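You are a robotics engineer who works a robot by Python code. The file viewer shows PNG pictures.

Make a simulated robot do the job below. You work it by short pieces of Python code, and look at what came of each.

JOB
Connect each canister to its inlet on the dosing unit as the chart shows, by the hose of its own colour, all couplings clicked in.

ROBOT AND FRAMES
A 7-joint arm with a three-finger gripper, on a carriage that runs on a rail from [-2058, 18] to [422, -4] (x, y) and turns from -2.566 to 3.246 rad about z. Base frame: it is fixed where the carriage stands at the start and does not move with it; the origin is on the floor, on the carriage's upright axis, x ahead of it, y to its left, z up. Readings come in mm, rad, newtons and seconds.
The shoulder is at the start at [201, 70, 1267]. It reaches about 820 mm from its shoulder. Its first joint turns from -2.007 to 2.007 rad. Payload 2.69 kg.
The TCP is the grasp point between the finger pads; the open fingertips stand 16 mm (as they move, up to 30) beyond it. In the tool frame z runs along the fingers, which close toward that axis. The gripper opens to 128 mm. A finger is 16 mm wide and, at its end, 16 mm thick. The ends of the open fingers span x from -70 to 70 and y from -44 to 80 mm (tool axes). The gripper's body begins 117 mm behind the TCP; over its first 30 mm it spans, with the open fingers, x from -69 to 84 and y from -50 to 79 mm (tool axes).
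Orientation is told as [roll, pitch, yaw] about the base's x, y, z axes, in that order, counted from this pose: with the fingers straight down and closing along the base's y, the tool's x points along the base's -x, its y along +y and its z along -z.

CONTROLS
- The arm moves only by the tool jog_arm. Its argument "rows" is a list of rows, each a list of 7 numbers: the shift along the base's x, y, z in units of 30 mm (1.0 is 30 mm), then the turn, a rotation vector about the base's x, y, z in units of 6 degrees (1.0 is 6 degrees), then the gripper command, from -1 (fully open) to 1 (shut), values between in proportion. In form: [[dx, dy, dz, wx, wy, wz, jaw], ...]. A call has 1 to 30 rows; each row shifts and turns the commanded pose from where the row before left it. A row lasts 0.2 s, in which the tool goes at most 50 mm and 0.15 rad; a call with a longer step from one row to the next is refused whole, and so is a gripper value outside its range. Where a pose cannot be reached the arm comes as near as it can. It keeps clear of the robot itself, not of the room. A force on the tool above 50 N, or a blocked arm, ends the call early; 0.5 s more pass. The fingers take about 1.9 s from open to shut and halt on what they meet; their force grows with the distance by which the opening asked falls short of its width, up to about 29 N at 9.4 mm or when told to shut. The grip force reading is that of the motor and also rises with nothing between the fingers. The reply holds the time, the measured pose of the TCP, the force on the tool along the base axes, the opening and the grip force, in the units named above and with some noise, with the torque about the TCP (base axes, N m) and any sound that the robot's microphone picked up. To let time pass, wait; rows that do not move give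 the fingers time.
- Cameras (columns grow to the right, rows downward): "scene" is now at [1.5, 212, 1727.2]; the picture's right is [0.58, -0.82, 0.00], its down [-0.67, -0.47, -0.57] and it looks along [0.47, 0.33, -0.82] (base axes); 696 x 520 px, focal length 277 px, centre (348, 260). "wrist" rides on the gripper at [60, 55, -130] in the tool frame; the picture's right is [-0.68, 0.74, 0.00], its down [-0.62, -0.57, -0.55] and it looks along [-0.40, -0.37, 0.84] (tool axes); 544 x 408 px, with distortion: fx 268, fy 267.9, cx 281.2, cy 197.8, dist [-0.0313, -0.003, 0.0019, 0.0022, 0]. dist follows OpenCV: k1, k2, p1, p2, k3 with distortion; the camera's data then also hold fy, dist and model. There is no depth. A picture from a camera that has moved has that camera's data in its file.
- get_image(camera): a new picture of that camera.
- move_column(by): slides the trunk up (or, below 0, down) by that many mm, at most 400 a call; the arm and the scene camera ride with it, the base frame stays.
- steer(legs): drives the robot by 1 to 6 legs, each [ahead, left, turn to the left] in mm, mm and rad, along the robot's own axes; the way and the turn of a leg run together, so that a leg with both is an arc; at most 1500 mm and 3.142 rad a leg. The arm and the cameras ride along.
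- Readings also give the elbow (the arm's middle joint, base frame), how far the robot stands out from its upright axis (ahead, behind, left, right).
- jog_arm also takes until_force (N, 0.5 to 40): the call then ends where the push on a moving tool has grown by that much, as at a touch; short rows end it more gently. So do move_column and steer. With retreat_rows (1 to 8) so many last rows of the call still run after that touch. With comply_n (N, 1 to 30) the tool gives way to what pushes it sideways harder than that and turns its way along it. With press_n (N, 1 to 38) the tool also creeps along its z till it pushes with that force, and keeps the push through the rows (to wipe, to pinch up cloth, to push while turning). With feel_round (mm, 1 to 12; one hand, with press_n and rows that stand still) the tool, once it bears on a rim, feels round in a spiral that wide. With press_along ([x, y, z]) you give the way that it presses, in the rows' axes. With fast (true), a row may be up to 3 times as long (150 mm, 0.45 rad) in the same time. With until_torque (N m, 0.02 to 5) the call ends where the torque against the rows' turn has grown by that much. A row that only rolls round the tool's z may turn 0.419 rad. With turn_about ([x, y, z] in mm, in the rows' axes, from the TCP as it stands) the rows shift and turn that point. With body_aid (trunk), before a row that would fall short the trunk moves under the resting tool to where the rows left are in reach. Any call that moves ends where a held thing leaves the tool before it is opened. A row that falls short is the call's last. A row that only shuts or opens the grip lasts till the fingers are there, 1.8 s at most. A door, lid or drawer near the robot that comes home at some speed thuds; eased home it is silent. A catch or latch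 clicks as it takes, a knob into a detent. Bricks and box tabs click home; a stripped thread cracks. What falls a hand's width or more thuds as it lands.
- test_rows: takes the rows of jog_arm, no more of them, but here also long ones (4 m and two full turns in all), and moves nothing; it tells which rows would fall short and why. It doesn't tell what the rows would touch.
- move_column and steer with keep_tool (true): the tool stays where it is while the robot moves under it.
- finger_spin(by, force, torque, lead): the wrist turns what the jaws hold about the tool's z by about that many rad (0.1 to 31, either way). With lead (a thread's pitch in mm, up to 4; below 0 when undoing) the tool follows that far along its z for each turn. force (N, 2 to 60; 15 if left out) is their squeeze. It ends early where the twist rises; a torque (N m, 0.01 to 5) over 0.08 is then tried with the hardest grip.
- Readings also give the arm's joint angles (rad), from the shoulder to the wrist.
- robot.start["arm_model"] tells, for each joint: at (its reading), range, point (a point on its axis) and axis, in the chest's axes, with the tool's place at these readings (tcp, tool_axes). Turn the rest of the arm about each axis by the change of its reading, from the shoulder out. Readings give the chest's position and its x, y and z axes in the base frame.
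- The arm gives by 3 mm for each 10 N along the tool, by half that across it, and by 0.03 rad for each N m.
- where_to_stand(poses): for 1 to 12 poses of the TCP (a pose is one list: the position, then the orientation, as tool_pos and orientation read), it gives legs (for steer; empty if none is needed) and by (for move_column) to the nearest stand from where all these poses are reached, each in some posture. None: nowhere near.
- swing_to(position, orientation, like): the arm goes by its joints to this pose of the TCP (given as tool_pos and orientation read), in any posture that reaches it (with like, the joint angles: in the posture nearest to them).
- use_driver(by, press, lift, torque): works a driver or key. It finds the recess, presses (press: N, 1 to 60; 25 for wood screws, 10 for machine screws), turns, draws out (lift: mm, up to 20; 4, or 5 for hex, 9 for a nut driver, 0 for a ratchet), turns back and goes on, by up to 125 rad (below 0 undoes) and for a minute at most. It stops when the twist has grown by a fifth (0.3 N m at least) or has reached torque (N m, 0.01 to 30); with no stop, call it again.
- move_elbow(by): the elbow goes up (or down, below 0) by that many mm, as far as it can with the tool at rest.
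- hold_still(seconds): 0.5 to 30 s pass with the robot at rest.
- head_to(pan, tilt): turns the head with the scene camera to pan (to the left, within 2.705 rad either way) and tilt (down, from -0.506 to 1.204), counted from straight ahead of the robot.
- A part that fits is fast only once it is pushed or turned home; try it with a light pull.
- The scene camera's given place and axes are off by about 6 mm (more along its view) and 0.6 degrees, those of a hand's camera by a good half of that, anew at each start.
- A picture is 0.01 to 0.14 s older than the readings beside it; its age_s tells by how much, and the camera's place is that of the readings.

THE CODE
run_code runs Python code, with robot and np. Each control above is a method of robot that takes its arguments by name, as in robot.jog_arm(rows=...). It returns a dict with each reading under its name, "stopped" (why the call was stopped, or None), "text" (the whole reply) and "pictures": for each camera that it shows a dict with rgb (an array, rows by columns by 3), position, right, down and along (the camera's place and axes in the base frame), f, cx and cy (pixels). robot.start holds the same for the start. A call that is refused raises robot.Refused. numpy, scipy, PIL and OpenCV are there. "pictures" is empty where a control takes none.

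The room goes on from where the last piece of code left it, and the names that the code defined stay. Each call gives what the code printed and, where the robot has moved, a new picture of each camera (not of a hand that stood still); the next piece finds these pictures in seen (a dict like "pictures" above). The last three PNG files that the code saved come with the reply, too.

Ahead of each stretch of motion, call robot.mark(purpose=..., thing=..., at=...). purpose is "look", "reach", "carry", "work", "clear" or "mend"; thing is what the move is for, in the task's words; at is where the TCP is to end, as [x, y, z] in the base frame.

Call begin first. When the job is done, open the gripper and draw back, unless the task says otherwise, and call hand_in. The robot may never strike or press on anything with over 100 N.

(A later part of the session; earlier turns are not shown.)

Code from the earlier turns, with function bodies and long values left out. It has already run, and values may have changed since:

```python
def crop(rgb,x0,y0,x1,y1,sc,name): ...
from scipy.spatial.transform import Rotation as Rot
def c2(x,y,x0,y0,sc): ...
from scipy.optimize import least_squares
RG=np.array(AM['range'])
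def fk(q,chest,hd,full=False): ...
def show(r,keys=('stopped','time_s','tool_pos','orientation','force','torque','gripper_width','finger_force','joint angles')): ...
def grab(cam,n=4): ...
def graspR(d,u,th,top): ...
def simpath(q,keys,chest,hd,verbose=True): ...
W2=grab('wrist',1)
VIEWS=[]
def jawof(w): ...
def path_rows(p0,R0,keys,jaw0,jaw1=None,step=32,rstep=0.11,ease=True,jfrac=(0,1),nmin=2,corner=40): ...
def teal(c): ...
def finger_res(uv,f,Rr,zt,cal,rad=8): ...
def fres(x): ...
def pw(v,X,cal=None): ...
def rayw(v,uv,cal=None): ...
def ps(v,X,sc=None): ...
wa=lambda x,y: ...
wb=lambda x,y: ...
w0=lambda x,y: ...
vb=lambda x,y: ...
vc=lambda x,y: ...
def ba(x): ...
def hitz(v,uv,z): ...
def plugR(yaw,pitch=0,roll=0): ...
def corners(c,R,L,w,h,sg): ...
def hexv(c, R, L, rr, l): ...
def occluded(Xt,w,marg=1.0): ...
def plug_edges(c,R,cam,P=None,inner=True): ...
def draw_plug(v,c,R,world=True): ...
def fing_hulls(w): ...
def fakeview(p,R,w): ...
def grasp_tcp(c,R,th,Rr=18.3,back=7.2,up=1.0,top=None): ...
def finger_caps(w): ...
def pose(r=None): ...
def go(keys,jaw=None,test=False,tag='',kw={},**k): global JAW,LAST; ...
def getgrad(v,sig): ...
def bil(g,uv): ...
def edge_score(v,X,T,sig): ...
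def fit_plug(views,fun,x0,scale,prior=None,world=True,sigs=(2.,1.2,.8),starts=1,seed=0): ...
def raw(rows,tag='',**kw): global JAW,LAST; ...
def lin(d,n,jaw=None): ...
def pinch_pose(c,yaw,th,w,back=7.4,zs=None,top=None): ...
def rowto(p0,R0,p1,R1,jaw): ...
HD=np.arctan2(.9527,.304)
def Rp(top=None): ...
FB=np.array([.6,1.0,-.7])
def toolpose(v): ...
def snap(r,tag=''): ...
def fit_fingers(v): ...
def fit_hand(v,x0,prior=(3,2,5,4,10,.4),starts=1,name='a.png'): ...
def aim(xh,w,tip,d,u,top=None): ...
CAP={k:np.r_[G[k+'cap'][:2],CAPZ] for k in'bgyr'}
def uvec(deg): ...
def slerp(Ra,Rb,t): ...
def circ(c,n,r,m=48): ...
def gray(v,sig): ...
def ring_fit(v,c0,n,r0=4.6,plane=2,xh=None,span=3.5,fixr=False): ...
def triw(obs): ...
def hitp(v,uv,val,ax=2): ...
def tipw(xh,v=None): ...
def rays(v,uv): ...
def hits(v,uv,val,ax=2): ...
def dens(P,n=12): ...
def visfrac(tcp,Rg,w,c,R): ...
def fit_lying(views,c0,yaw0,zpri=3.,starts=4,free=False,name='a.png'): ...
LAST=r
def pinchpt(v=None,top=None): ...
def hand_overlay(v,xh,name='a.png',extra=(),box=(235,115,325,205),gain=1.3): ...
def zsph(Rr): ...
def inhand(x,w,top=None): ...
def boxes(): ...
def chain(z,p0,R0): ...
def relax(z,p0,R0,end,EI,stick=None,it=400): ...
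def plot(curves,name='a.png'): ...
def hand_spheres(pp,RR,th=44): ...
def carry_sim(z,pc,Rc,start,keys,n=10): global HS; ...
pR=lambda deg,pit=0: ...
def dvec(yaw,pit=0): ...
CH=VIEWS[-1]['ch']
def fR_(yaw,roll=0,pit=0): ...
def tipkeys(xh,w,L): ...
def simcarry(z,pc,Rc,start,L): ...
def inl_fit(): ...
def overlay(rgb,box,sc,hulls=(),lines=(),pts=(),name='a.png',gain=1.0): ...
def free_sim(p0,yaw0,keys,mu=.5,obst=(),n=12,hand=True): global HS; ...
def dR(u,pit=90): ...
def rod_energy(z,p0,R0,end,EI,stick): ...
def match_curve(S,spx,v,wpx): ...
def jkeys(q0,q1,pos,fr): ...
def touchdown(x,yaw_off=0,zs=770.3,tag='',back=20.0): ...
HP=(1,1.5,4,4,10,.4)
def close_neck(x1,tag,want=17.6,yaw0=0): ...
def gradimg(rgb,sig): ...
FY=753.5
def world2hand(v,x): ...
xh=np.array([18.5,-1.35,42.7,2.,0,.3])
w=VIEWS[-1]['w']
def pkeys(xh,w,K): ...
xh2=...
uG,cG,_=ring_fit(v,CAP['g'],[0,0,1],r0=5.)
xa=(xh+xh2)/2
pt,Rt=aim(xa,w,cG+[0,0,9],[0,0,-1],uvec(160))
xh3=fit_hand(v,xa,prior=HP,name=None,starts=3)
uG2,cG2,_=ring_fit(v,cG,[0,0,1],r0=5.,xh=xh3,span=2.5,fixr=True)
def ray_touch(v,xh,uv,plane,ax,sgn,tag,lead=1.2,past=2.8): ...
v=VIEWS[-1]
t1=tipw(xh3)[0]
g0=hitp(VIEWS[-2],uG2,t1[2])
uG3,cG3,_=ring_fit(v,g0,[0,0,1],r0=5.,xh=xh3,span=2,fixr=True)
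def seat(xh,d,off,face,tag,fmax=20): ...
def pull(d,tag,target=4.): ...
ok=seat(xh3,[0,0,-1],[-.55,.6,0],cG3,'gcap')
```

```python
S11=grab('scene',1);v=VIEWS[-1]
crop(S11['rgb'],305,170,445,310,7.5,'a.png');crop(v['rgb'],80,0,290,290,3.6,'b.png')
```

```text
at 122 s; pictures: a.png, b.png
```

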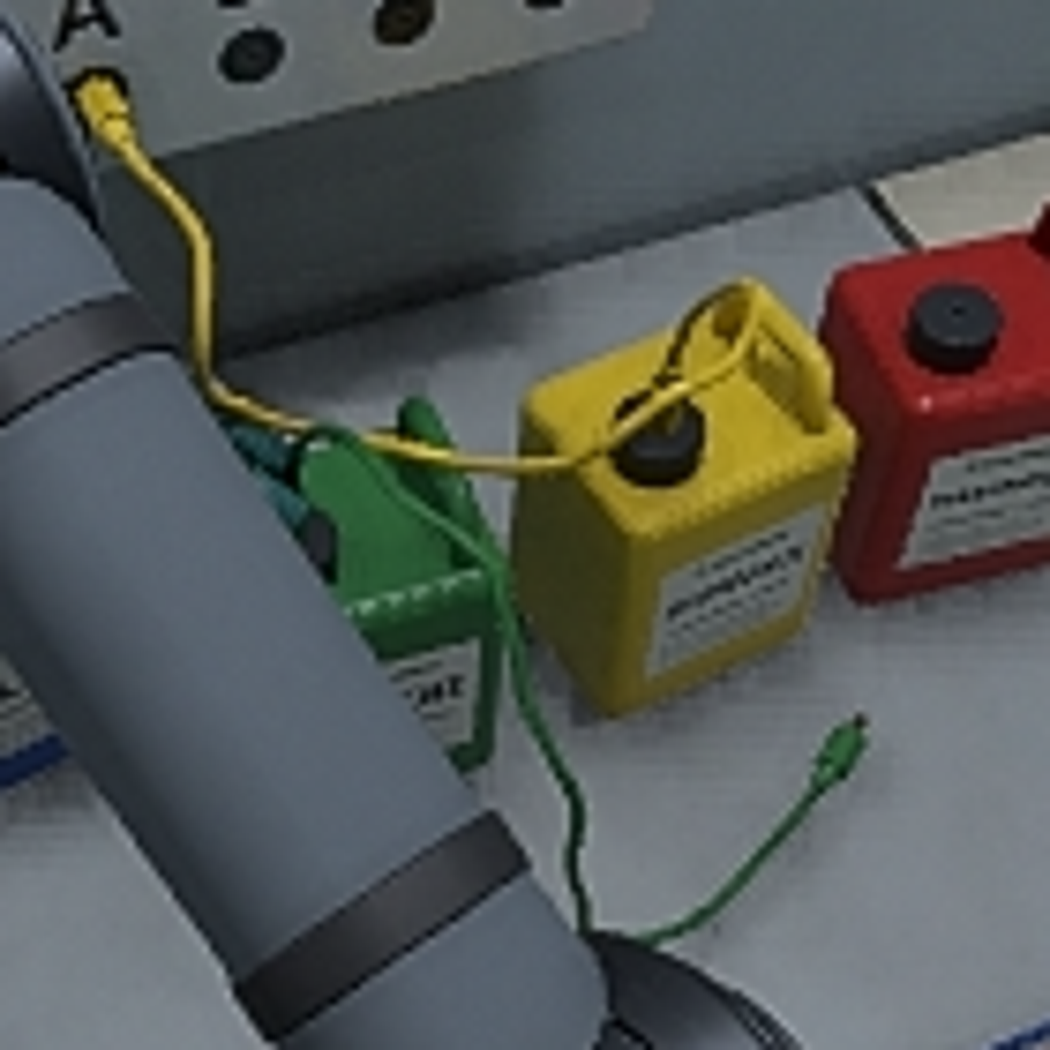

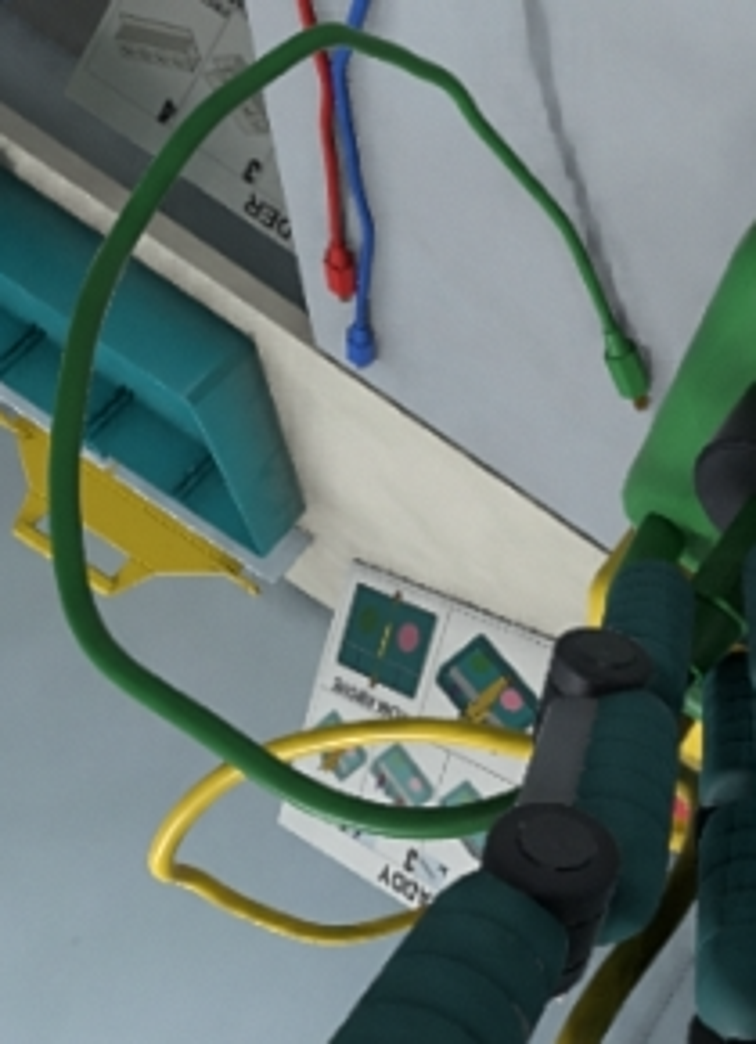

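```python
sa=lambda x,y:c2(x,y,305,170,7.5);wv=lambda x,y:c2(x,y,80,0,3.6)
def tri_sw(S,uv,v,uw):
    o1,d1=rays(S,uv);o2,d2=rayw(v,uw);d2=d2[0];t=np.linalg.lstsq(np.stack([d1,-d2],1),o2-o1,rcond=None)[0];a=o1+d1*t[0];b=o2+d2*t[1];return (a+3*b)/4,np.linalg.norm(a-b).round(1)
for n_,a,b in(('tip',(862,718),(642,403)),('body',(841,752),(626,366)),('neck',(817,790),(611,333))):print(n_,tri_sw(S11,sa(*a),v,wv(*b)))
match_curve(S11,[sa(*q) for q in[(790,825),(745,880),(700,922),(660,938),(585,925),(575,860),(577,800),(530,715),(510,630),(480,550),(420,505),(360,460),(325,432)]],v,[wv(*q) for q in[(611,333),(590,280),(560,220),(490,135),(445,75),(335,35),(270,65),(190,135),(110,260),(72,380),(65,520),(85,630),(140,685),(230,745),(330,805),(430,822),(510,805)]])
```

```text
tip (array([693.64, 505.22, 767.33]), np.float64(5.2))
body (array([674.28, 491.57, 767.45]), np.float64(4.9))
neck (array([655.66, 479.7 , 768.33]), np.float64(0.3))
[410. 280.] [([634.0, 467.0, 769.0], 0.6), ([556.0, 384.0, 942.0], 2.7)]
[404. 287.] [([598.0, 445.0, 775.0], 1.4), ([540.0, 381.0, 915.0], 1.4)]
[398. 292.] [([562.0, 426.0, 791.0], 1.7), ([525.0, 382.0, 889.0], 0.7)]
[393. 295.] [([537.0, 419.0, 804.0], 1.2), ([514.0, 389.0, 871.0], 0.4)]
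[383. 293.] [([498.0, 420.0, 840.0], 0.7), ([491.0, 409.0, 864.0], 0.1)]
[381. 284.] [([510.0, 454.0, 834.0], 1.3), ([484.0, 414.0, 912.0], 0.7)]
[382. 276.] [([523.0, 481.0, 835.0], 1.0), ([485.0, 421.0, 945.0], 0.0)]
[375. 265.] [([513.0, 513.0, 862.0], 0.6), ([473.0, 444.0, 977.0], 1.4)]
[373. 254.] [([473.0, 464.0, 1005.0], 0.2)]
[369. 243.] [([470.0, 489.0, 1024.0], 0.8)]
[361. 237.] [([457.0, 514.0, 1027.0], 1.1)]
[353. 231.] [([445.0, 543.0, 1027.0], 0.7)]
[348. 227.] [([439.0, 566.0, 1021.0], 0.3)]
at 122 s; pictures: none, as the robot has not moved
```

```python
gf=np.array([675.,492,770]);gyaw=np.radians(34)
tcp,Rg=pinch_pose(gf,gyaw,43,14,back=17.5,top=2);dd=plugR(gyaw)[:,0]
p,R=pose();qn=np.array(LAST['joint angles'])
keysG=[(p-R[:,2]*65,R),(np.array([410,560,1120.]),slerp(R,Rg,.2)),(np.array([560,490,1100.]),slerp(R,Rg,.6)),(np.array([615,455,970.]),Rg),(tcp-dd*25+[0,0,35],Rg)]
q,_=simpath(qn,[('k',a,b) for a,b in keysG]+[('g',tcp,Rg)],CH+FB,HD)
xd=[17.5,-1,44,0,0,0]
for ro in(-30,30):
    LD=[((700,490,860),40,0),((680,520,1050),65,ro*.6),((630,620,1120),88,ro),((618,715,1055),90,ro)]
    simpath(q,[('d',*aim(xd,14,t,fR_(*o)[:,0],fR_(*o)[:,2],top=2)) for t,*o in LD],CH+FB,HD)
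rows=path_rows(p,R,keysG,1,step=30,rstep=.12,corner=60);print(len(rows),robot.test_rows(rows=rows)['text'])
```

```text
k          [-0.71  0.05  1.13  0.74 -1.38  2.23 -0.06] err 0.000 rot 0 trav 1.5
  k          [-0.73  0.05  0.64  1.4  -1.34  1.96 -0.14] err 0.000 rot 21 trav 1.7
  k          [-0.52  0.04  0.15  2.4  -1.5   1.17 -0.09] err 0.000 rot 42 trav 2.8
  k          [-1.08  1.32  0.52  2.51 -2.78  0.82  0.17] err 0.082 rot 42 trav 4.9
  k          [ 0.48 -1.16  1.22  2.45 -2.5   1.22  0.79] err 0.168 rot 0 trav 7.0
  g          [ 0.53 -1.11  1.33  2.3  -2.56  1.24  0.72] err 0.000 rot 0 trav 0.5
  d          [ 0.82 -1.39  0.96  2.51 -2.55  1.15  0.57] err 0.000 rot 6 trav 1.7
  d          [ 0.91 -1.48  0.17  2.51 -1.91  0.79 -0.73] err 0.000 rot 31 trav 3.6
  d          [ 0.79 -1.28  0.1   2.29 -1.82  0.61 -1.32] err 0.000 rot 26 trav 1.5
  d          [ 0.77 -1.22  0.5   1.99 -2.07  0.58 -1.08] err 0.000 rot 2 trav 1.3
  d          [ 0.82 -1.39  0.96  2.51 -2.55  1.15  0.57] err 0.000 rot 6 trav 1.7
  d          [ 1.9  -2.04  0.4   2.04 -2.81  0.14  0.53] err 0.091 rot 31 trav 5.5
  d          [ 1.36 -1.22  0.42  1.79 -1.63 -0.78 -0.43] err 0.128 rot 26 trav 7.5
  d          [ 1.17 -1.12  0.73  1.52 -1.58 -0.74 -0.5 ] err 0.000 rot 2 trav 1.0
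24 every row is in reach
at 124 s; pictures: scene, wrist
```

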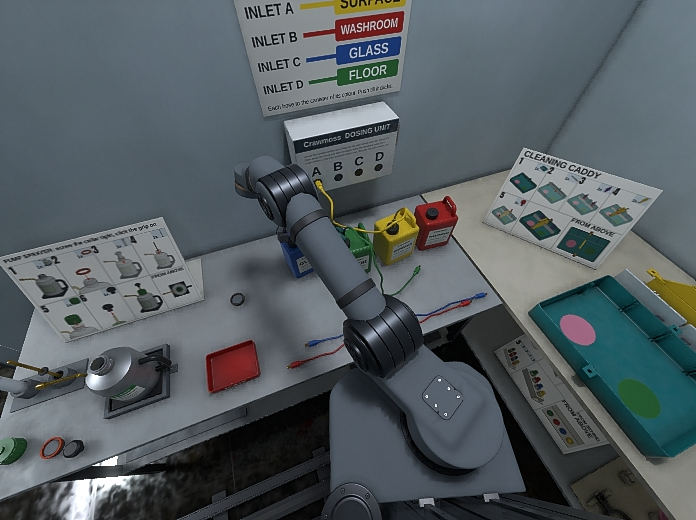

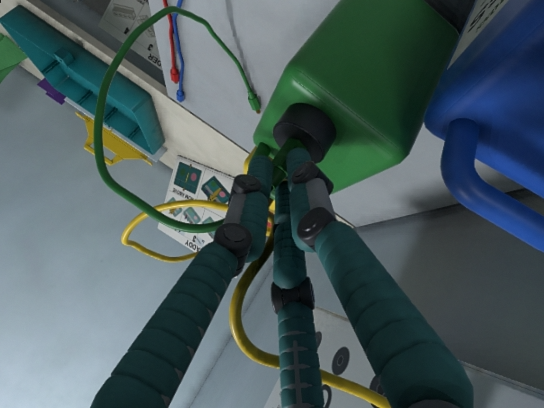

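```python
p,R=pose()
robot.mark(purpose='clear',thing='green hose coupling on the canister',at=[float(a) for a in p-R[:,2]*65+[0,0,120]])
zt=R[:,2]
r=raw([[0,0,-1.5/30,0,0,0,jawof(22)],[*(-zt*7/30),0,0,0,jawof(22)],[*(-zt*18/30),0,0,0,jawof(27)],[*(-zt*24/30),0,0,0,jawof(27)],[*(-zt*16/30),0,0,0,jawof(27)]],'gcap clear')
r=robot.move_column(by=120);LAST=r;show(r);snap(r,'g up');CH=VIEWS[-1]['ch'];TOP=2
p,R=pose();qn=np.array(LAST['joint angles'])
keysG=[(np.array([540,510,1110.]),slerp(R,Rg,.55)),(np.array([615,455,970.]),Rg),(tcp-dd*25+[0,0,35],Rg)]
q,_=simpath(qn,[('k',a,b) for a,b in keysG]+[('g',tcp,Rg)],CH+FB,HD)
simpath(q,[('d',*aim(xd,14,t,fR_(*o)[:,0],fR_(*o)[:,2],top=2)) for t,*o in [((700,490,860),40,0),((690,540,1050),65,-18),((635,630,1120),88,-30),((618,715,1055),90,-30)]],CH+FB,HD)
S12=grab('scene',1);crop(S12['rgb'],300,185,450,320,7,'a.png')
```

```text
stopped=None | time_s=125.6 | tool_pos=[366.1, 610.1, 1026.4] | orientation=[-0.774, -0.018, 1.219] | force=[0.2, -0.9, 0.1] | torque=[-0.01, -0.02, -0.01] | gripper_width=27.3 | finger_force=0.0 | joint angles=[-0.712, 0.047, 1.126, 0.744, -1.386, 2.238, -0.059]
   >> ["joints allow a turn about the tool's z of: [3.84, -2.967]"]
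   view 39 pose [ 366.54  610.25 1024.48]
stopped=None | time_s=127.5 | tool_pos=[366.2, 609.0, 1144.6] | orientation=[-0.775, -0.016, 1.221] | force=[0.7, -0.3, -0.4] | torque=[-0.02, 0.01, -0.03] | gripper_width=27.3 | finger_force=0.0 | joint angles=[-0.723, 0.061, 1.126, 0.742, -1.391, 2.241, -0.066]
  k          [-0.62  0.13  0.59  2.34 -1.7   1.07  0.46] err 0.000 rot 58 trav 4.7
  k          [-0.04 -0.37  1.31  2.51 -2.78  1.49  0.7 ] err 0.148 rot 47 trav 6.8
  k          [ 0.41 -1.07  1.64  2.08 -2.56  1.27  0.81] err 0.130 rot 0 trav 3.1
  g          [ 0.45 -1.    1.74  1.89 -2.6   1.26  0.7 ] err 0.000 rot 0 trav 0.5
  d          [ 0.62 -1.14  1.46  2.31 -2.79  1.41  0.71] err 0.000 rot 6 trav 1.4
  d          [ 0.89 -1.39  0.68  2.51 -2.54  1.03 -0.13] err 0.000 rot 31 trav 3.1
  d          [ 0.78 -1.24  0.49  2.41 -2.58  0.86 -0.59] err 0.000 rot 26 trav 1.2
  d          [ 0.69 -1.12  0.82  2.08 -2.65  0.85 -0.58] err 0.000 rot 2 trav 1.0
at 128 s; pictures: scene, wrist, a.png
```

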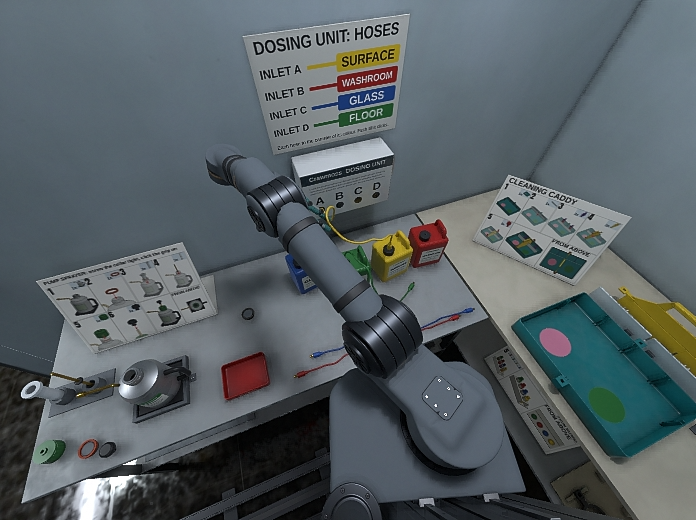

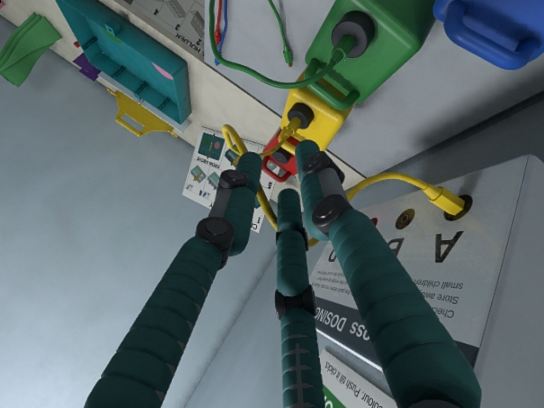

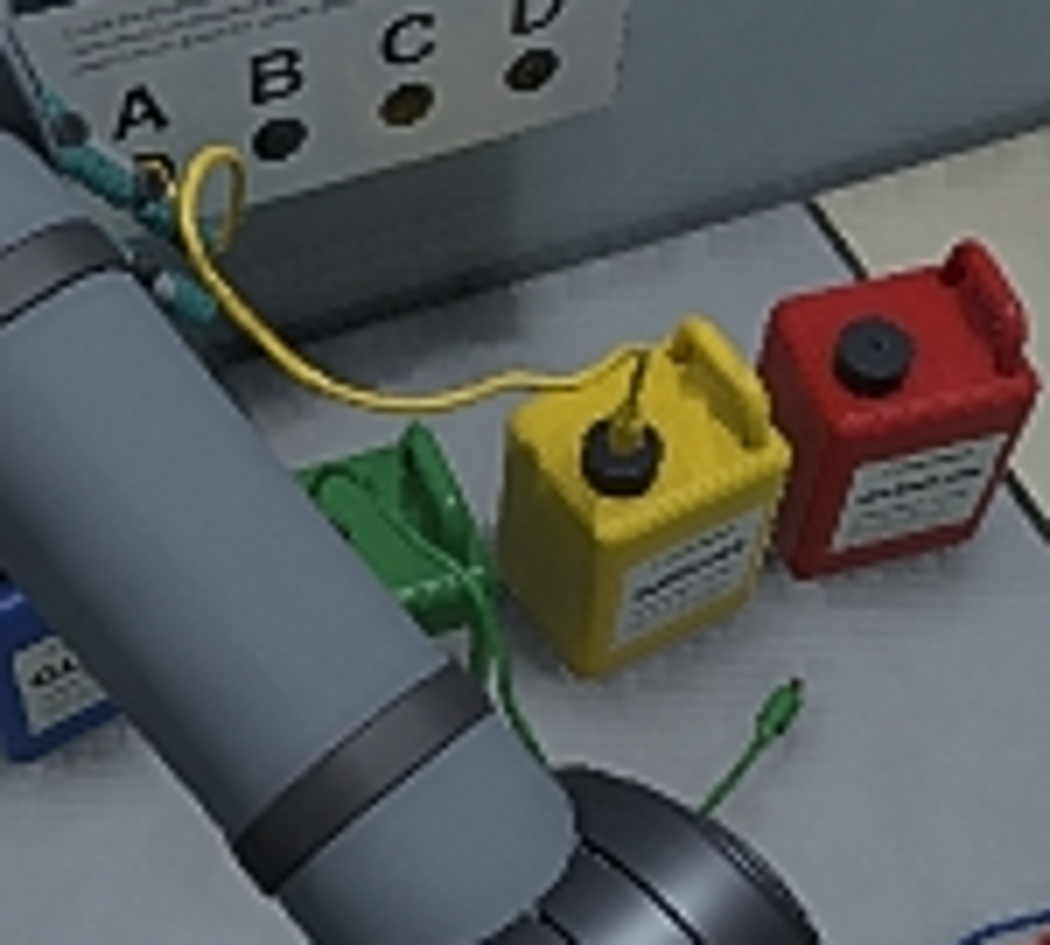

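```python
p,R=pose()
Rv=graspR(dvec(34,45),[np.cos(gyaw),np.sin(gyaw),0],43,2);print(Rv[:,2],np.degrees(Rot.from_matrix(Rv@R.T).magnitude()))
robot.mark(purpose='reach',thing='green hose, free plug',at=[float(a) for a in tcp])
K1=[(np.array([345,570,1150.]),slerp(R,Rv,.45)),(np.array([380,455,1135.]),slerp(R,Rv,.8))]
K2=[(np.array([580,440,1090.]),Rv),(np.array([640,465,930.]),slerp(Rv,Rg,.4)),(tcp-dd*25+[0,0,35],Rg)]
q,_=simpath(qn,[('k',a,b) for a,b in K1+K2]+[('g',tcp,Rg)],CH+FB,HD)
r=go(K1,step=24,rstep=.11,tag='g unhook')
```

```text
[ 0.03  0.02 -1.  ] 119.07141825462506
  k          [-0.72  0.02  0.54  1.71 -0.91  1.29 -0.25] err 0.000 rot 54 trav 3.5
  k          [-0.5  -0.08  0.08  2.4  -0.54  0.76 -0.91] err 0.000 rot 42 trav 3.0
  k          [ 0.18 -0.17  0.26  2.37 -0.19  0.56 -2.06] err 0.000 rot 24 trav 2.9
  k          [-1.26  1.75  1.05  1.75 -1.53  0.07 -0.95] err 0.000 rot 18 trav 7.9
  k          [-1.9   2.16  1.61  1.34 -2.8   0.75  0.18] err 0.027 rot 27 trav 5.5
  g          [-1.86  2.18  1.77  1.08 -2.81  0.65  0.17] err 0.026 rot 0 trav 0.7
stopped=None | time_s=131.5 | tool_pos=[380.4, 453.2, 1136.3] | orientation=[-0.152, 0.145, 2.828] | force=[0.7, -0.3, -0.1] | torque=[0.05, -0.02, 0.02] | gripper_width=27.3 | finger_force=0.0 | joint angles=[-0.473, -0.126, 0.068, 2.407, -0.539, 0.757, -0.901]
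   >> ["joints allow a turn about the tool's z of: [4.363, -2.269]"]
   view 41 err [ 0.03 -0.6   1.12] [0.24 0.24 0.2 ] read-cam [ 0.37 -1.2   0.18]
at 131 s; pictures: scene, wrist
```

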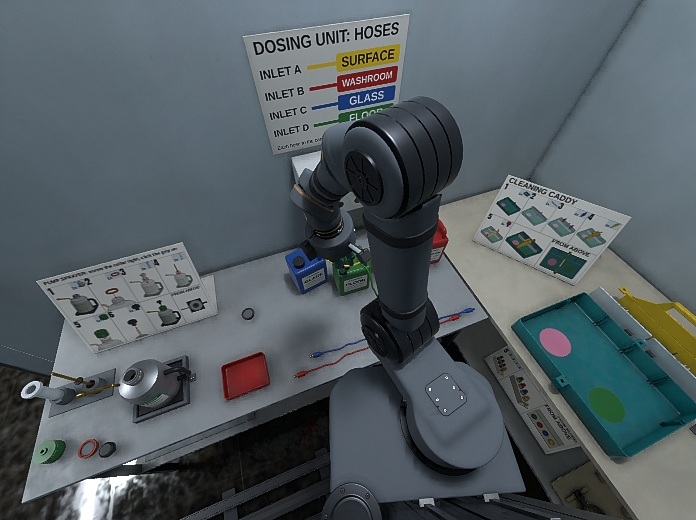

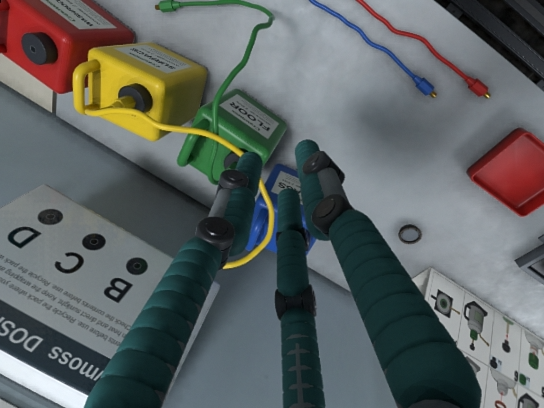

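```python
qn=np.array(LAST['joint angles']);ph=tcp-dd*30+[0,0,60]
LD=[((690,500,880),34,0),((690,540,1060),40,0),((635,640,1125),80,20),((618,715,1055),90,25)]
def sols(p,R,q1s,base):
    out=[]
    for a in q1s:
        for sg in(1,-1):
            best=None
            for q5 in(-2,0,2):
                f=lambda y:(lambda pr:np.r_[(pr[0]-p)/300,Rot.from_matrix(pr[1]@R.T).as_rotvec()])(fk(np.r_[a,y],CH+FB,HD))
                lo=RG[1:,0].copy();hi=RG[1:,1].copy()
                if sg>0:lo[4]=0
                else:hi[4]=0
                for q7 in(-1.5,1.5):
                    o=least_squares(f,np.clip([-a*1.3,1.3,2,q5,sg*1.,q7],lo+.01,hi-.01),bounds=(lo,hi),max_nfev=40)
                    if o.cost<1e-7 and(best is None or np.abs(np.r_[a,o.x]-base).sum()<np.abs(best-base).sum()):best=np.r_[a,o.x]
            if best is not None:out.append(best)
    return out
for qq in sols(ph,Rg,(-.9,-.4,.2,.7),qn):
    pts=np.array([fk(qn+(qq-qn)*f,CH+FB,HD)[0] for f in(.2,.4,.6,.8)]).round()
    print(qq,'dq',np.abs(qq-qn).max().round(2),pts.tolist())
    if qq[5]<0 or qq[0]>0:
        q,_=simpath(qq,[('g',tcp,Rg)]+[('d',*aim(xd,14,t,fR_(*o)[:,0],fR_(*o)[:,2],top=2)) for t,*o in LD],CH+FB,HD,False);print('      ->',q,round(_,3))
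```

```text
[-0.9   1.26  1.54  2.12  0.7  -1.58 -1.99] dq 2.33 [[364.0, 522.0, 1071.0], [398.0, 578.0, 1008.0], [476.0, 595.0, 947.0], [566.0, 552.0, 893.0]]
      -> [ 0.    0.45  0.83  1.94 -1.23 -0.92 -1.32] 0.0
[-0.4   0.46  1.65  2.29  1.01 -1.84 -1.62] dq 2.59 [[357.0, 514.0, 1061.0], [390.0, 567.0, 990.0], [472.0, 581.0, 926.0], [566.0, 539.0, 879.0]]
      -> [ 0.    0.45  0.83  1.94 -1.23 -0.92 -1.32] 0.0
[ 0.2  -0.76  1.61  2.25 -2.73  1.44  0.84] dq 2.19 [[484.0, 444.0, 1098.0], [571.0, 457.0, 1073.0], [624.0, 484.0, 1029.0], [642.0, 495.0, 953.0]]
      -> [ 1.36 -1.36  1.03  1.4  -1.33 -0.61 -0.9 ] 0.05
[ 0.2  -0.76  1.61  2.25  1.24 -1.44 -1.48] dq 2.2 [[341.0, 494.0, 1061.0], [350.0, 530.0, 986.0], [416.0, 542.0, 914.0], [520.0, 517.0, 864.0]]
      -> [ 0.9  -0.82  0.88  1.8  -1.   -0.73 -1.29] 0.0
[ 0.7  -1.44  1.51  2.05 -2.36  1.12  0.73] dq 1.82 [[468.0, 467.0, 1097.0], [543.0, 485.0, 1059.0], [596.0, 500.0, 1009.0], [623.0, 498.0, 939.0]]
      -> [ 1.43 -1.44  1.07  1.31 -1.41 -0.6  -0.8 ] 0.074
[ 0.7  -1.44  1.51  2.05  1.39 -1.12 -1.81] dq 1.93 [[341.0, 498.0, 1072.0], [346.0, 536.0, 1004.0], [404.0, 552.0, 933.0], [507.0, 527.0, 874.0]]
      -> [ 0.91 -0.83  0.88  1.79 -1.01 -0.72 -1.29] 0.0
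at 131 s; pictures: none, as the robot has not moved
```

```python
q1=np.array([0.7,-1.44,1.51,2.05,-2.36,1.12,0.73])
keysG=jkeys(qn,q1,[(480,420,1120),(570,420,1075),(625,440,1005),(635,455,925)],(.2,.4,.6,.8))+[(ph,Rg),(tcp-dd*20+[0,0,28],Rg)]
q,e=simpath(qn,[('k',a,b) for a,b in keysG]+[('g',tcp,Rg)],CH+FB,HD)
if e<.01:
    r=go(keysG,step=26,rstep=.11,corner=60,tag='gfar hover')
    if r: x=fit_lying([VIEWS[-1]],gf,gyaw,zpri=.5,free=True)
```

```text
k          [-0.26 -0.38  0.16  2.52 -0.9   0.84 -0.59] err 0.000 rot 16 trav 1.5
  k          [ 0.13 -0.84  0.51  2.51 -1.31  0.84 -0.07] err 0.000 rot 13 trav 2.1
  k          [ 0.38 -1.09  0.94  2.39 -1.77  0.94  0.36] err 0.000 rot 11 trav 2.1
  k          [ 0.53 -1.28  1.29  2.21 -2.09  1.07  0.59] err 0.000 rot 9 trav 1.6
  k          [ 0.67 -1.41  1.52  2.06 -2.38  1.13  0.75] err 0.000 rot 10 trav 1.1
  k          [ 0.67 -1.36  1.62  1.93 -2.4   1.14  0.71] err 0.000 rot 0 trav 0.3
  g          [ 0.68 -1.29  1.71  1.79 -2.44  1.14  0.63] err 0.000 rot 0 trav 0.4
stopped=None | time_s=136.2 | tool_pos=[636.3, 463.7, 821.7] | orientation=[-0.488, 0.691, 3.032] | force=[0.3, 0.0, 0.1] | torque=[0.03, 0.01, -0.03] | gripper_width=27.3 | finger_force=0.1 | joint angles=[0.689, -1.384, 1.621, 1.906, -2.374, 1.121, 0.681]
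   >> ["joints allow a turn about the tool's z of: [3.142, -3.665]"]
   view 42 err [1.35 1.14 1.72] [-0.16 -0.2  -0.17] read-cam [ 0.26 -2.25  1.06]
plug [676.95 491.26 770.11] yaw 34.7 roll -1.5 pitch 1.3 score 3.97
at 136 s; pictures: scene, wrist, a.png
```

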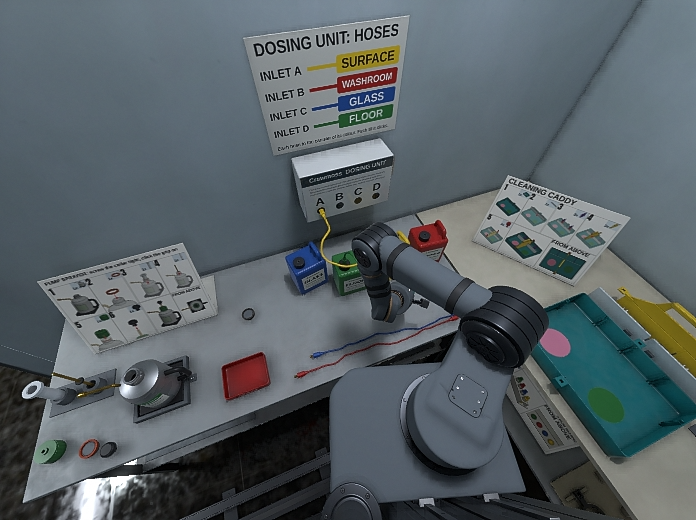

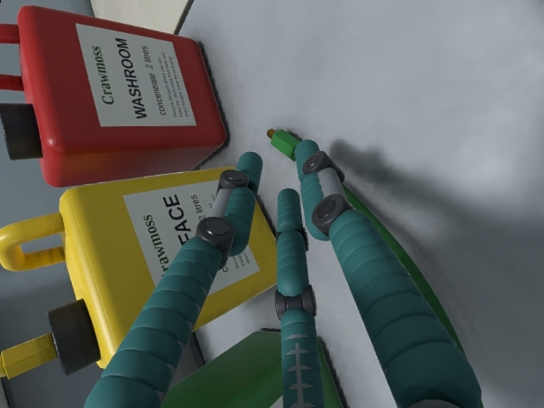

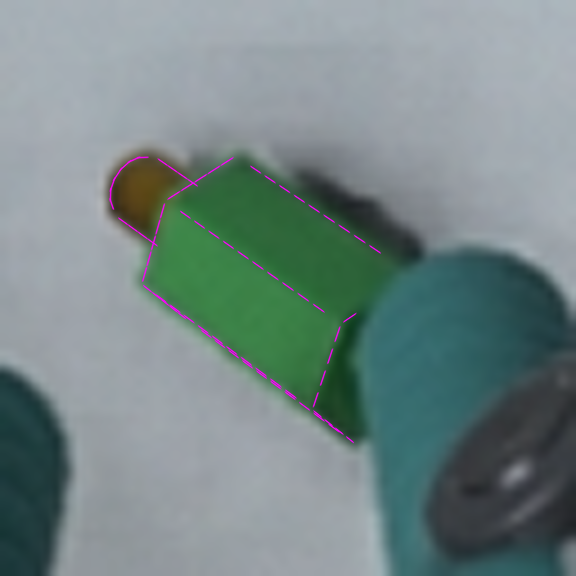

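```python
x1=touchdown(x,zs=771.,tag='gfar touch',back=19.3)
e=(x1[:3]-pinchpt())@plugR(x1[3])
if LAST['stopped'] and abs(e[0]-20)<3.5 and abs(e[1])<2.5 and abs(pinchpt()[2]-771)<2.5:
    xh=close_neck(x1,'gfar pinched',want=17.8)
    x2=fit_lying([VIEWS[-1]],np.r_[x1[:2],x1[2]-.4],x1[3],zpri=.1,name=None,starts=2);print(world2hand(VIEWS[-1],x2))
```

```text
stopped=stopped in row 11: the force on the tool changed by as much as was asked; the commanded pose now lies on the row's line, as far along as the tool got | time_s=138.8 | tool_pos=[652.8, 473.8, 793.8] | orientation=[-0.494, 0.681, 3.045] | force=[-0.2, -0.2, 0.1] | torque=[-0.01, -0.03, 0.01] | gripper_width=27.3 | finger_force=0.0 | joint angles=[0.719, -1.332, 1.71, 1.782, -2.443, 1.134, 0.627]
   >> ["joints allow a turn about the tool's z of: [3.316, -3.665]", "stopped in row 11: the force on the tool changed by as much as was asked; the commanded pose now lies on the row's line, as far along as the tool got"]
   view 43 pose [652.46 473.99 792.87]
pinch [659.47 478.92 769.99]
plug [677.46 491.   769.97] yaw 34.6 roll 4.2 pitch 0.6 score 3.84
back,lat [21.67 -0.27 -0.03]
stopped=None | time_s=140.5 | tool_pos=[653.5, 473.4, 792.8] | orientation=[-0.492, 0.681, 3.045] | force=[-0.6, -0.1, 0.8] | torque=[0.01, 0.0, 0.01] | gripper_width=14.3 | finger_force=29.5 | joint angles=[0.721, -1.326, 1.714, 1.775, -2.447, 1.133, 0.621]
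   >> ['mean force: [0.25, -0.29, -0.46]', "joints allow a turn about the tool's z of: [3.316, -3.665]"]
   view 44 pose [654.33 474.4  791.36]
hand fit back,h,theta,yaw,roll,lat [18.46 -2.72 44.83 -0.66 -2.23 -0.56] score 3.58 tip(tool) [18.5  -9.48 52.83]
plug [678.88 490.11 769.57] yaw 36.3 roll -5.5 pitch -0.2 score 3.78
[18.94 -2.32 43.43  1.58 -5.53 -1.61]
at 141 s; pictures: scene, wrist, a.png
```

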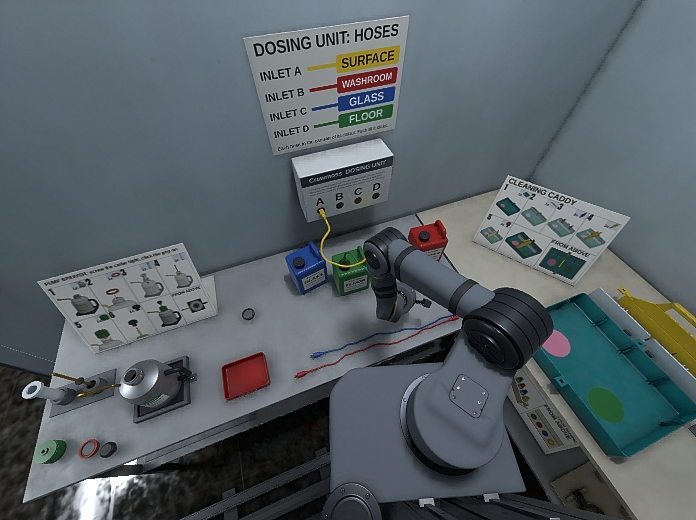

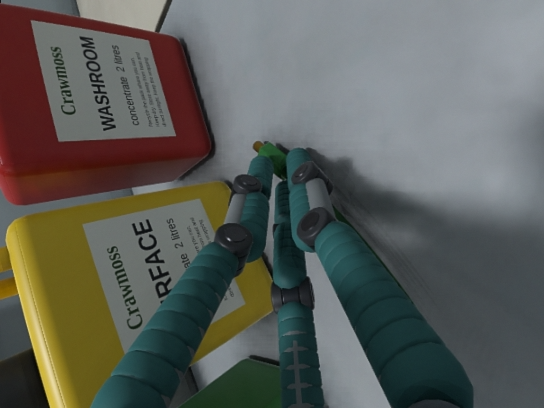

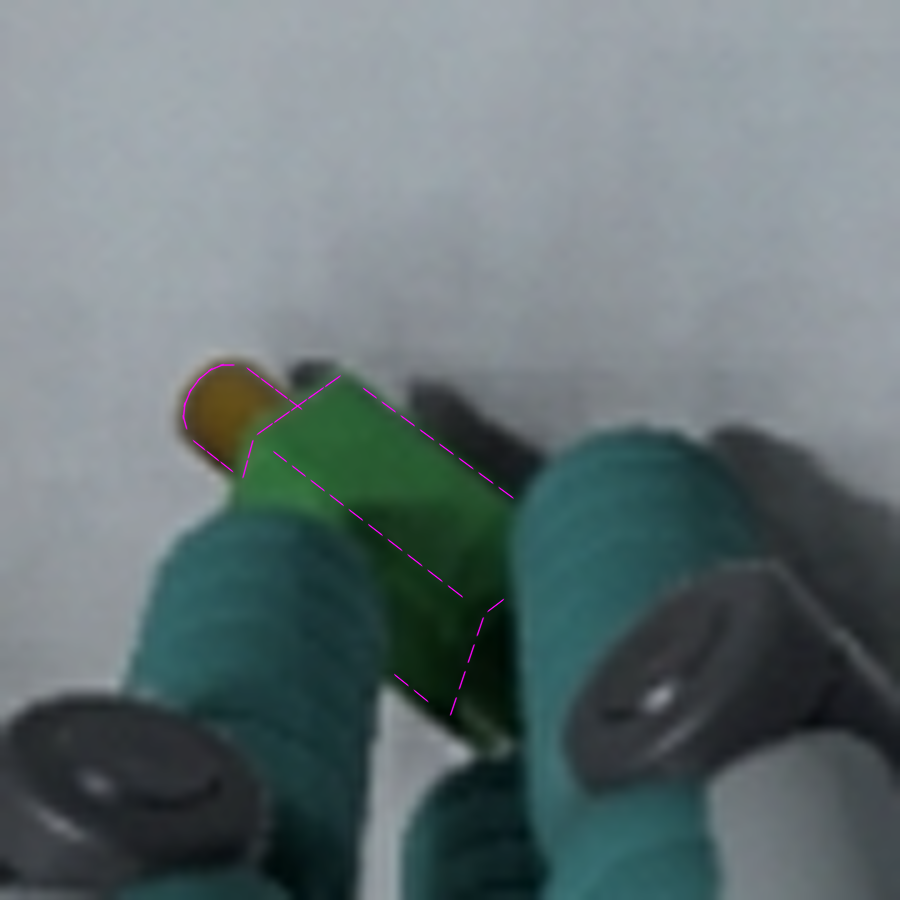

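```python
w=VIEWS[-1]['w'];xh=np.array([18.2,-2.1,44.3,-.3,0,-.6]);xh=fit_hand(VIEWS[-1],xh,prior=(.6,.6,3,4,10,.4),name=None)
INL={k:np.array([408.4+69.8*i,FY,1049.7]) for i,k in enumerate('ABCD')}
LD=[((705,500,880),33,0),((720,515,1080),32,-12),((660,620,1140),70,-35),((622,690,1085),90,-40),(INL['D']-[0,35,0],90,-40)]
keys=tipkeys(xh,w,LD)
q,e=simpath(np.array(LAST['joint angles']),[('k',a,b) for a,b in keys],CH+FB,HD)
robot.mark(purpose='carry',thing='green hose, free plug to inlet D',at=[float(a) for a in keys[-1][0]])
if e<.02:
    r=go(keys,step=25,rstep=.1,corner=50,tag='D 35')
    if r:
        v=VIEWS[-1];xh2=fit_hand(v,xh,prior=(.6,.6,4,4,10,.4),name=None);print(tipw(xh2))
        uD,cD,_=ring_fit(v,INL['D'],[0,1,0],r0=5.,plane=1,xh=xh2)
        overlay(v['rgb'],(190,80,330,205),7,[],draw_plug(v,*inhand(xh2,v['w']),False)+[pw(v,circ(cD,[0,1,0],5.)[0])],name='a.png',gain=1.4)
```

```text
hand fit back,h,theta,yaw,roll,lat [18.28 -2.52 44.8  -0.28 -3.22 -0.92] score 3.62 tip(tool) [18.54 -9.4  52.57]
  k          [ 0.8  -1.37  1.29  2.16 -2.43  1.08  0.61] err 0.000 rot 2 trav 1.0
  k          [ 0.44 -0.91  0.53  2.42 -1.82  0.92 -0.27] err 0.000 rot 12 trav 3.5
  k          [ 0.35 -0.89  0.44  2.41 -2.09  0.99 -0.87] err 0.000 rot 44 trav 1.2
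  k          [ 0.51 -1.    0.72  2.29 -2.61  1.06 -0.75] err 0.000 rot 21 trav 1.4
  k          [ 0.48 -0.96  0.87  2.14 -2.63  1.06 -0.74] err 0.000 rot 0 trav 0.4
stopped=None | time_s=146.4 | tool_pos=[604.4, 665.9, 1069.5] | orientation=[0.482, 0.913, -1.545] | force=[0.1, -0.1, 0.1] | torque=[0.0, -0.02, -0.02] | gripper_width=14.3 | finger_force=29.4 | joint angles=[0.517, -1.007, 0.881, 2.114, -2.606, 1.045, -0.754]
   >> ["joints allow a turn about the tool's z of: [4.887, -2.269]"]
   view 45 err [1.27 0.7  1.8 ] [0.03 0.02 0.26] read-cam [ 0.34 -1.36  1.47]
hand fit back,h,theta,yaw,roll,lat [17.85 -2.38 46.69 -1.43 -3.77 -0.71] score 3.64 tip(tool) [19.55 -9.26 51.22]
(array([ 618.34,  718.88, 1053.09]), array([-0.01,  1.  ,  0.04]))
ring [ 620.58  753.5  1054.59] r 6.01 score 2.1 vis 1.00
at 146 s; pictures: scene, wrist, a.png
```

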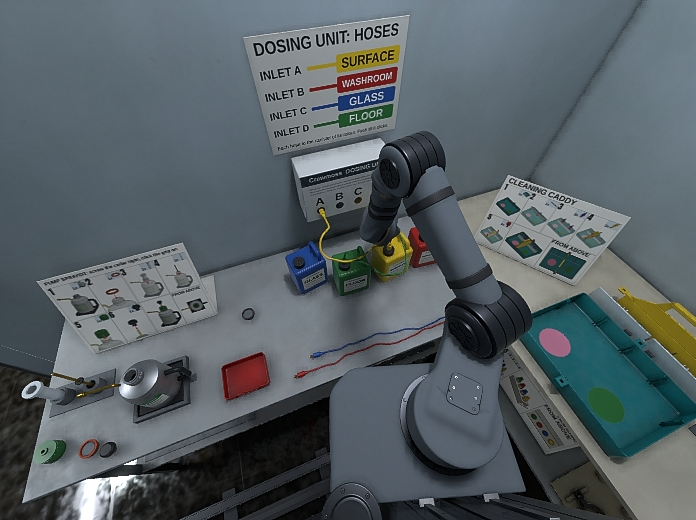

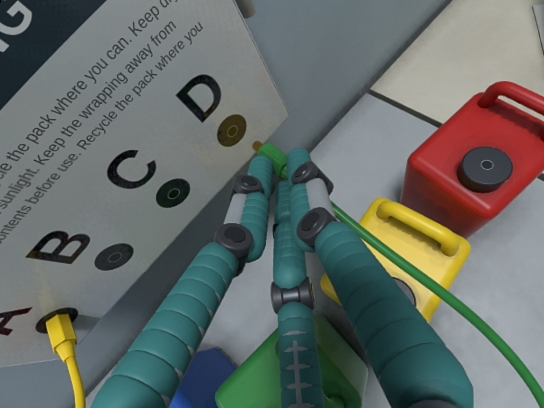

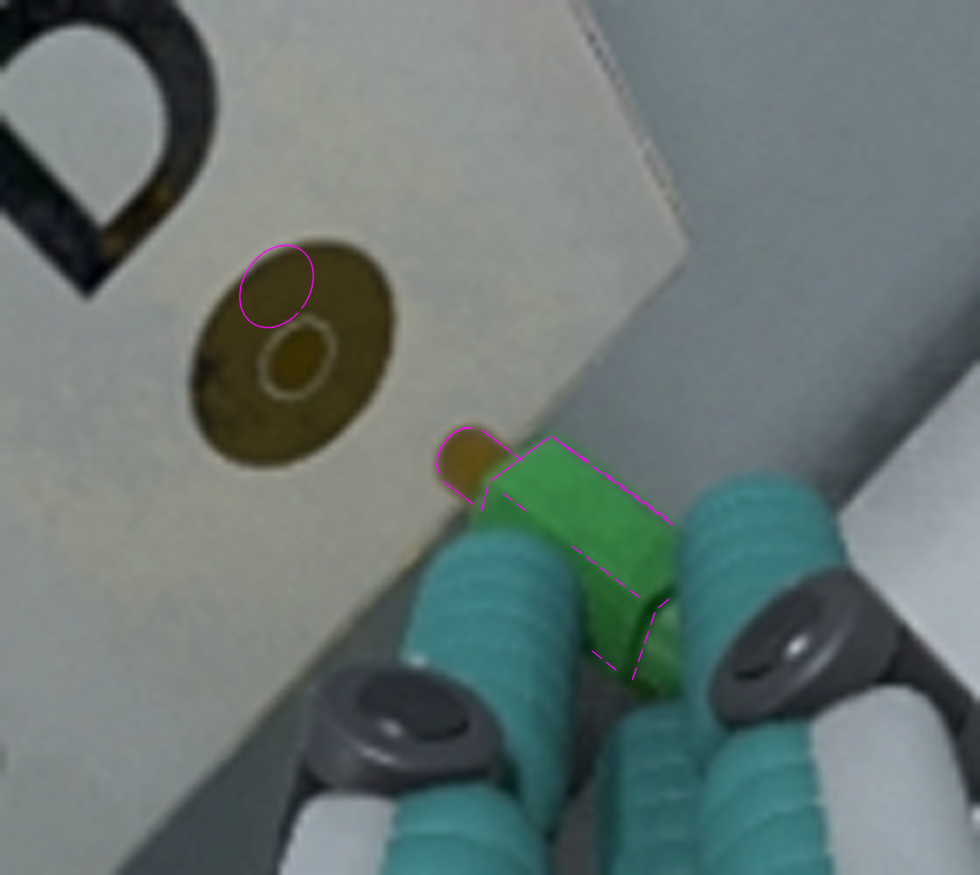

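```python
v=VIEWS[-1]
uD,cD,_=ring_fit(v,hitp(v,c2(297,358,190,80,7),FY,1),[0,1,0],r0=5.,plane=1,xh=xh2,span=1.5)
uC,cC,_=ring_fit(v,cD-[70,0,0],[0,1,0],r0=5.,plane=1,span=3);uB,cB,_=ring_fit(v,cD-[140,0,0],[0,1,0],r0=5.,plane=1,span=3)
cam=rayw(v,uD)[0];FYD=cam[1]+(FY-cam[1])*140/np.linalg.norm(cD-cB);print('face from spacing',FYD)
cD=hitp(v,uD,(FY+FYD)/2,1);print(cD)
pt,Rt=aim(xh2,w,cD-[0,9,0],[0,1,0],fR_(90,-40)[:,2])
r=go([(pt,Rt)],step=9,tag='D 9')
v=VIEWS[-1];xh3=fit_hand(v,xh2,prior=(.6,.6,4,4,10,.4),name=None);print(tipw(xh3))
uD2,cD2,_=ring_fit(v,cD,[0,1,0],r0=5.,plane=1,xh=xh3,span=3,fixr=True)
hand_overlay(v,xh3,extra=[pw(v,circ(cD2,[0,1,0],5.)[0])],box=(215,105,305,190))
```

```text
ring [ 617.04  753.5  1044.57] r 4.92 score 14.3 vis 1.00
ring [ 546.51  753.5  1044.96] r 4.92 score 24.5 vis 1.00
ring [ 476.62  753.5  1045.39] r 4.87 score 11.6 vis 1.00
face from spacing 753.0066385400314
[ 617.    753.25 1044.81]
stopped=None | time_s=148.0 | tool_pos=[602.1, 691.6, 1061.9] | orientation=[0.478, 0.875, -1.559] | force=[-0.9, -0.5, 0.1] | torque=[-0.04, 0.02, -0.01] | gripper_width=14.3 | finger_force=28.9 | joint angles=[0.442, -0.904, 0.906, 2.004, -2.513, 0.935, -0.833]
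   >> ["joints allow a turn about the tool's z of: [5.585, -2.269]"]
   view 46 err [ 0.64 -1.65 -1.43] [-0.07  0.25 -0.07] read-cam [-0.72 -0.15  1.61]
hand fit back,h,theta,yaw,roll,lat [17.75 -2.29 46.77 -1.62 -3.27 -0.63] score 3.54 tip(tool) [19.6  -9.23 51.05]
(array([ 617.58,  742.47, 1043.4 ]), array([0., 1., 0.]))
ring [ 617.77  753.25 1043.8 ] r 5.17 score 14.7 vis 1.00
at 148 s; pictures: scene, wrist, a.png
```

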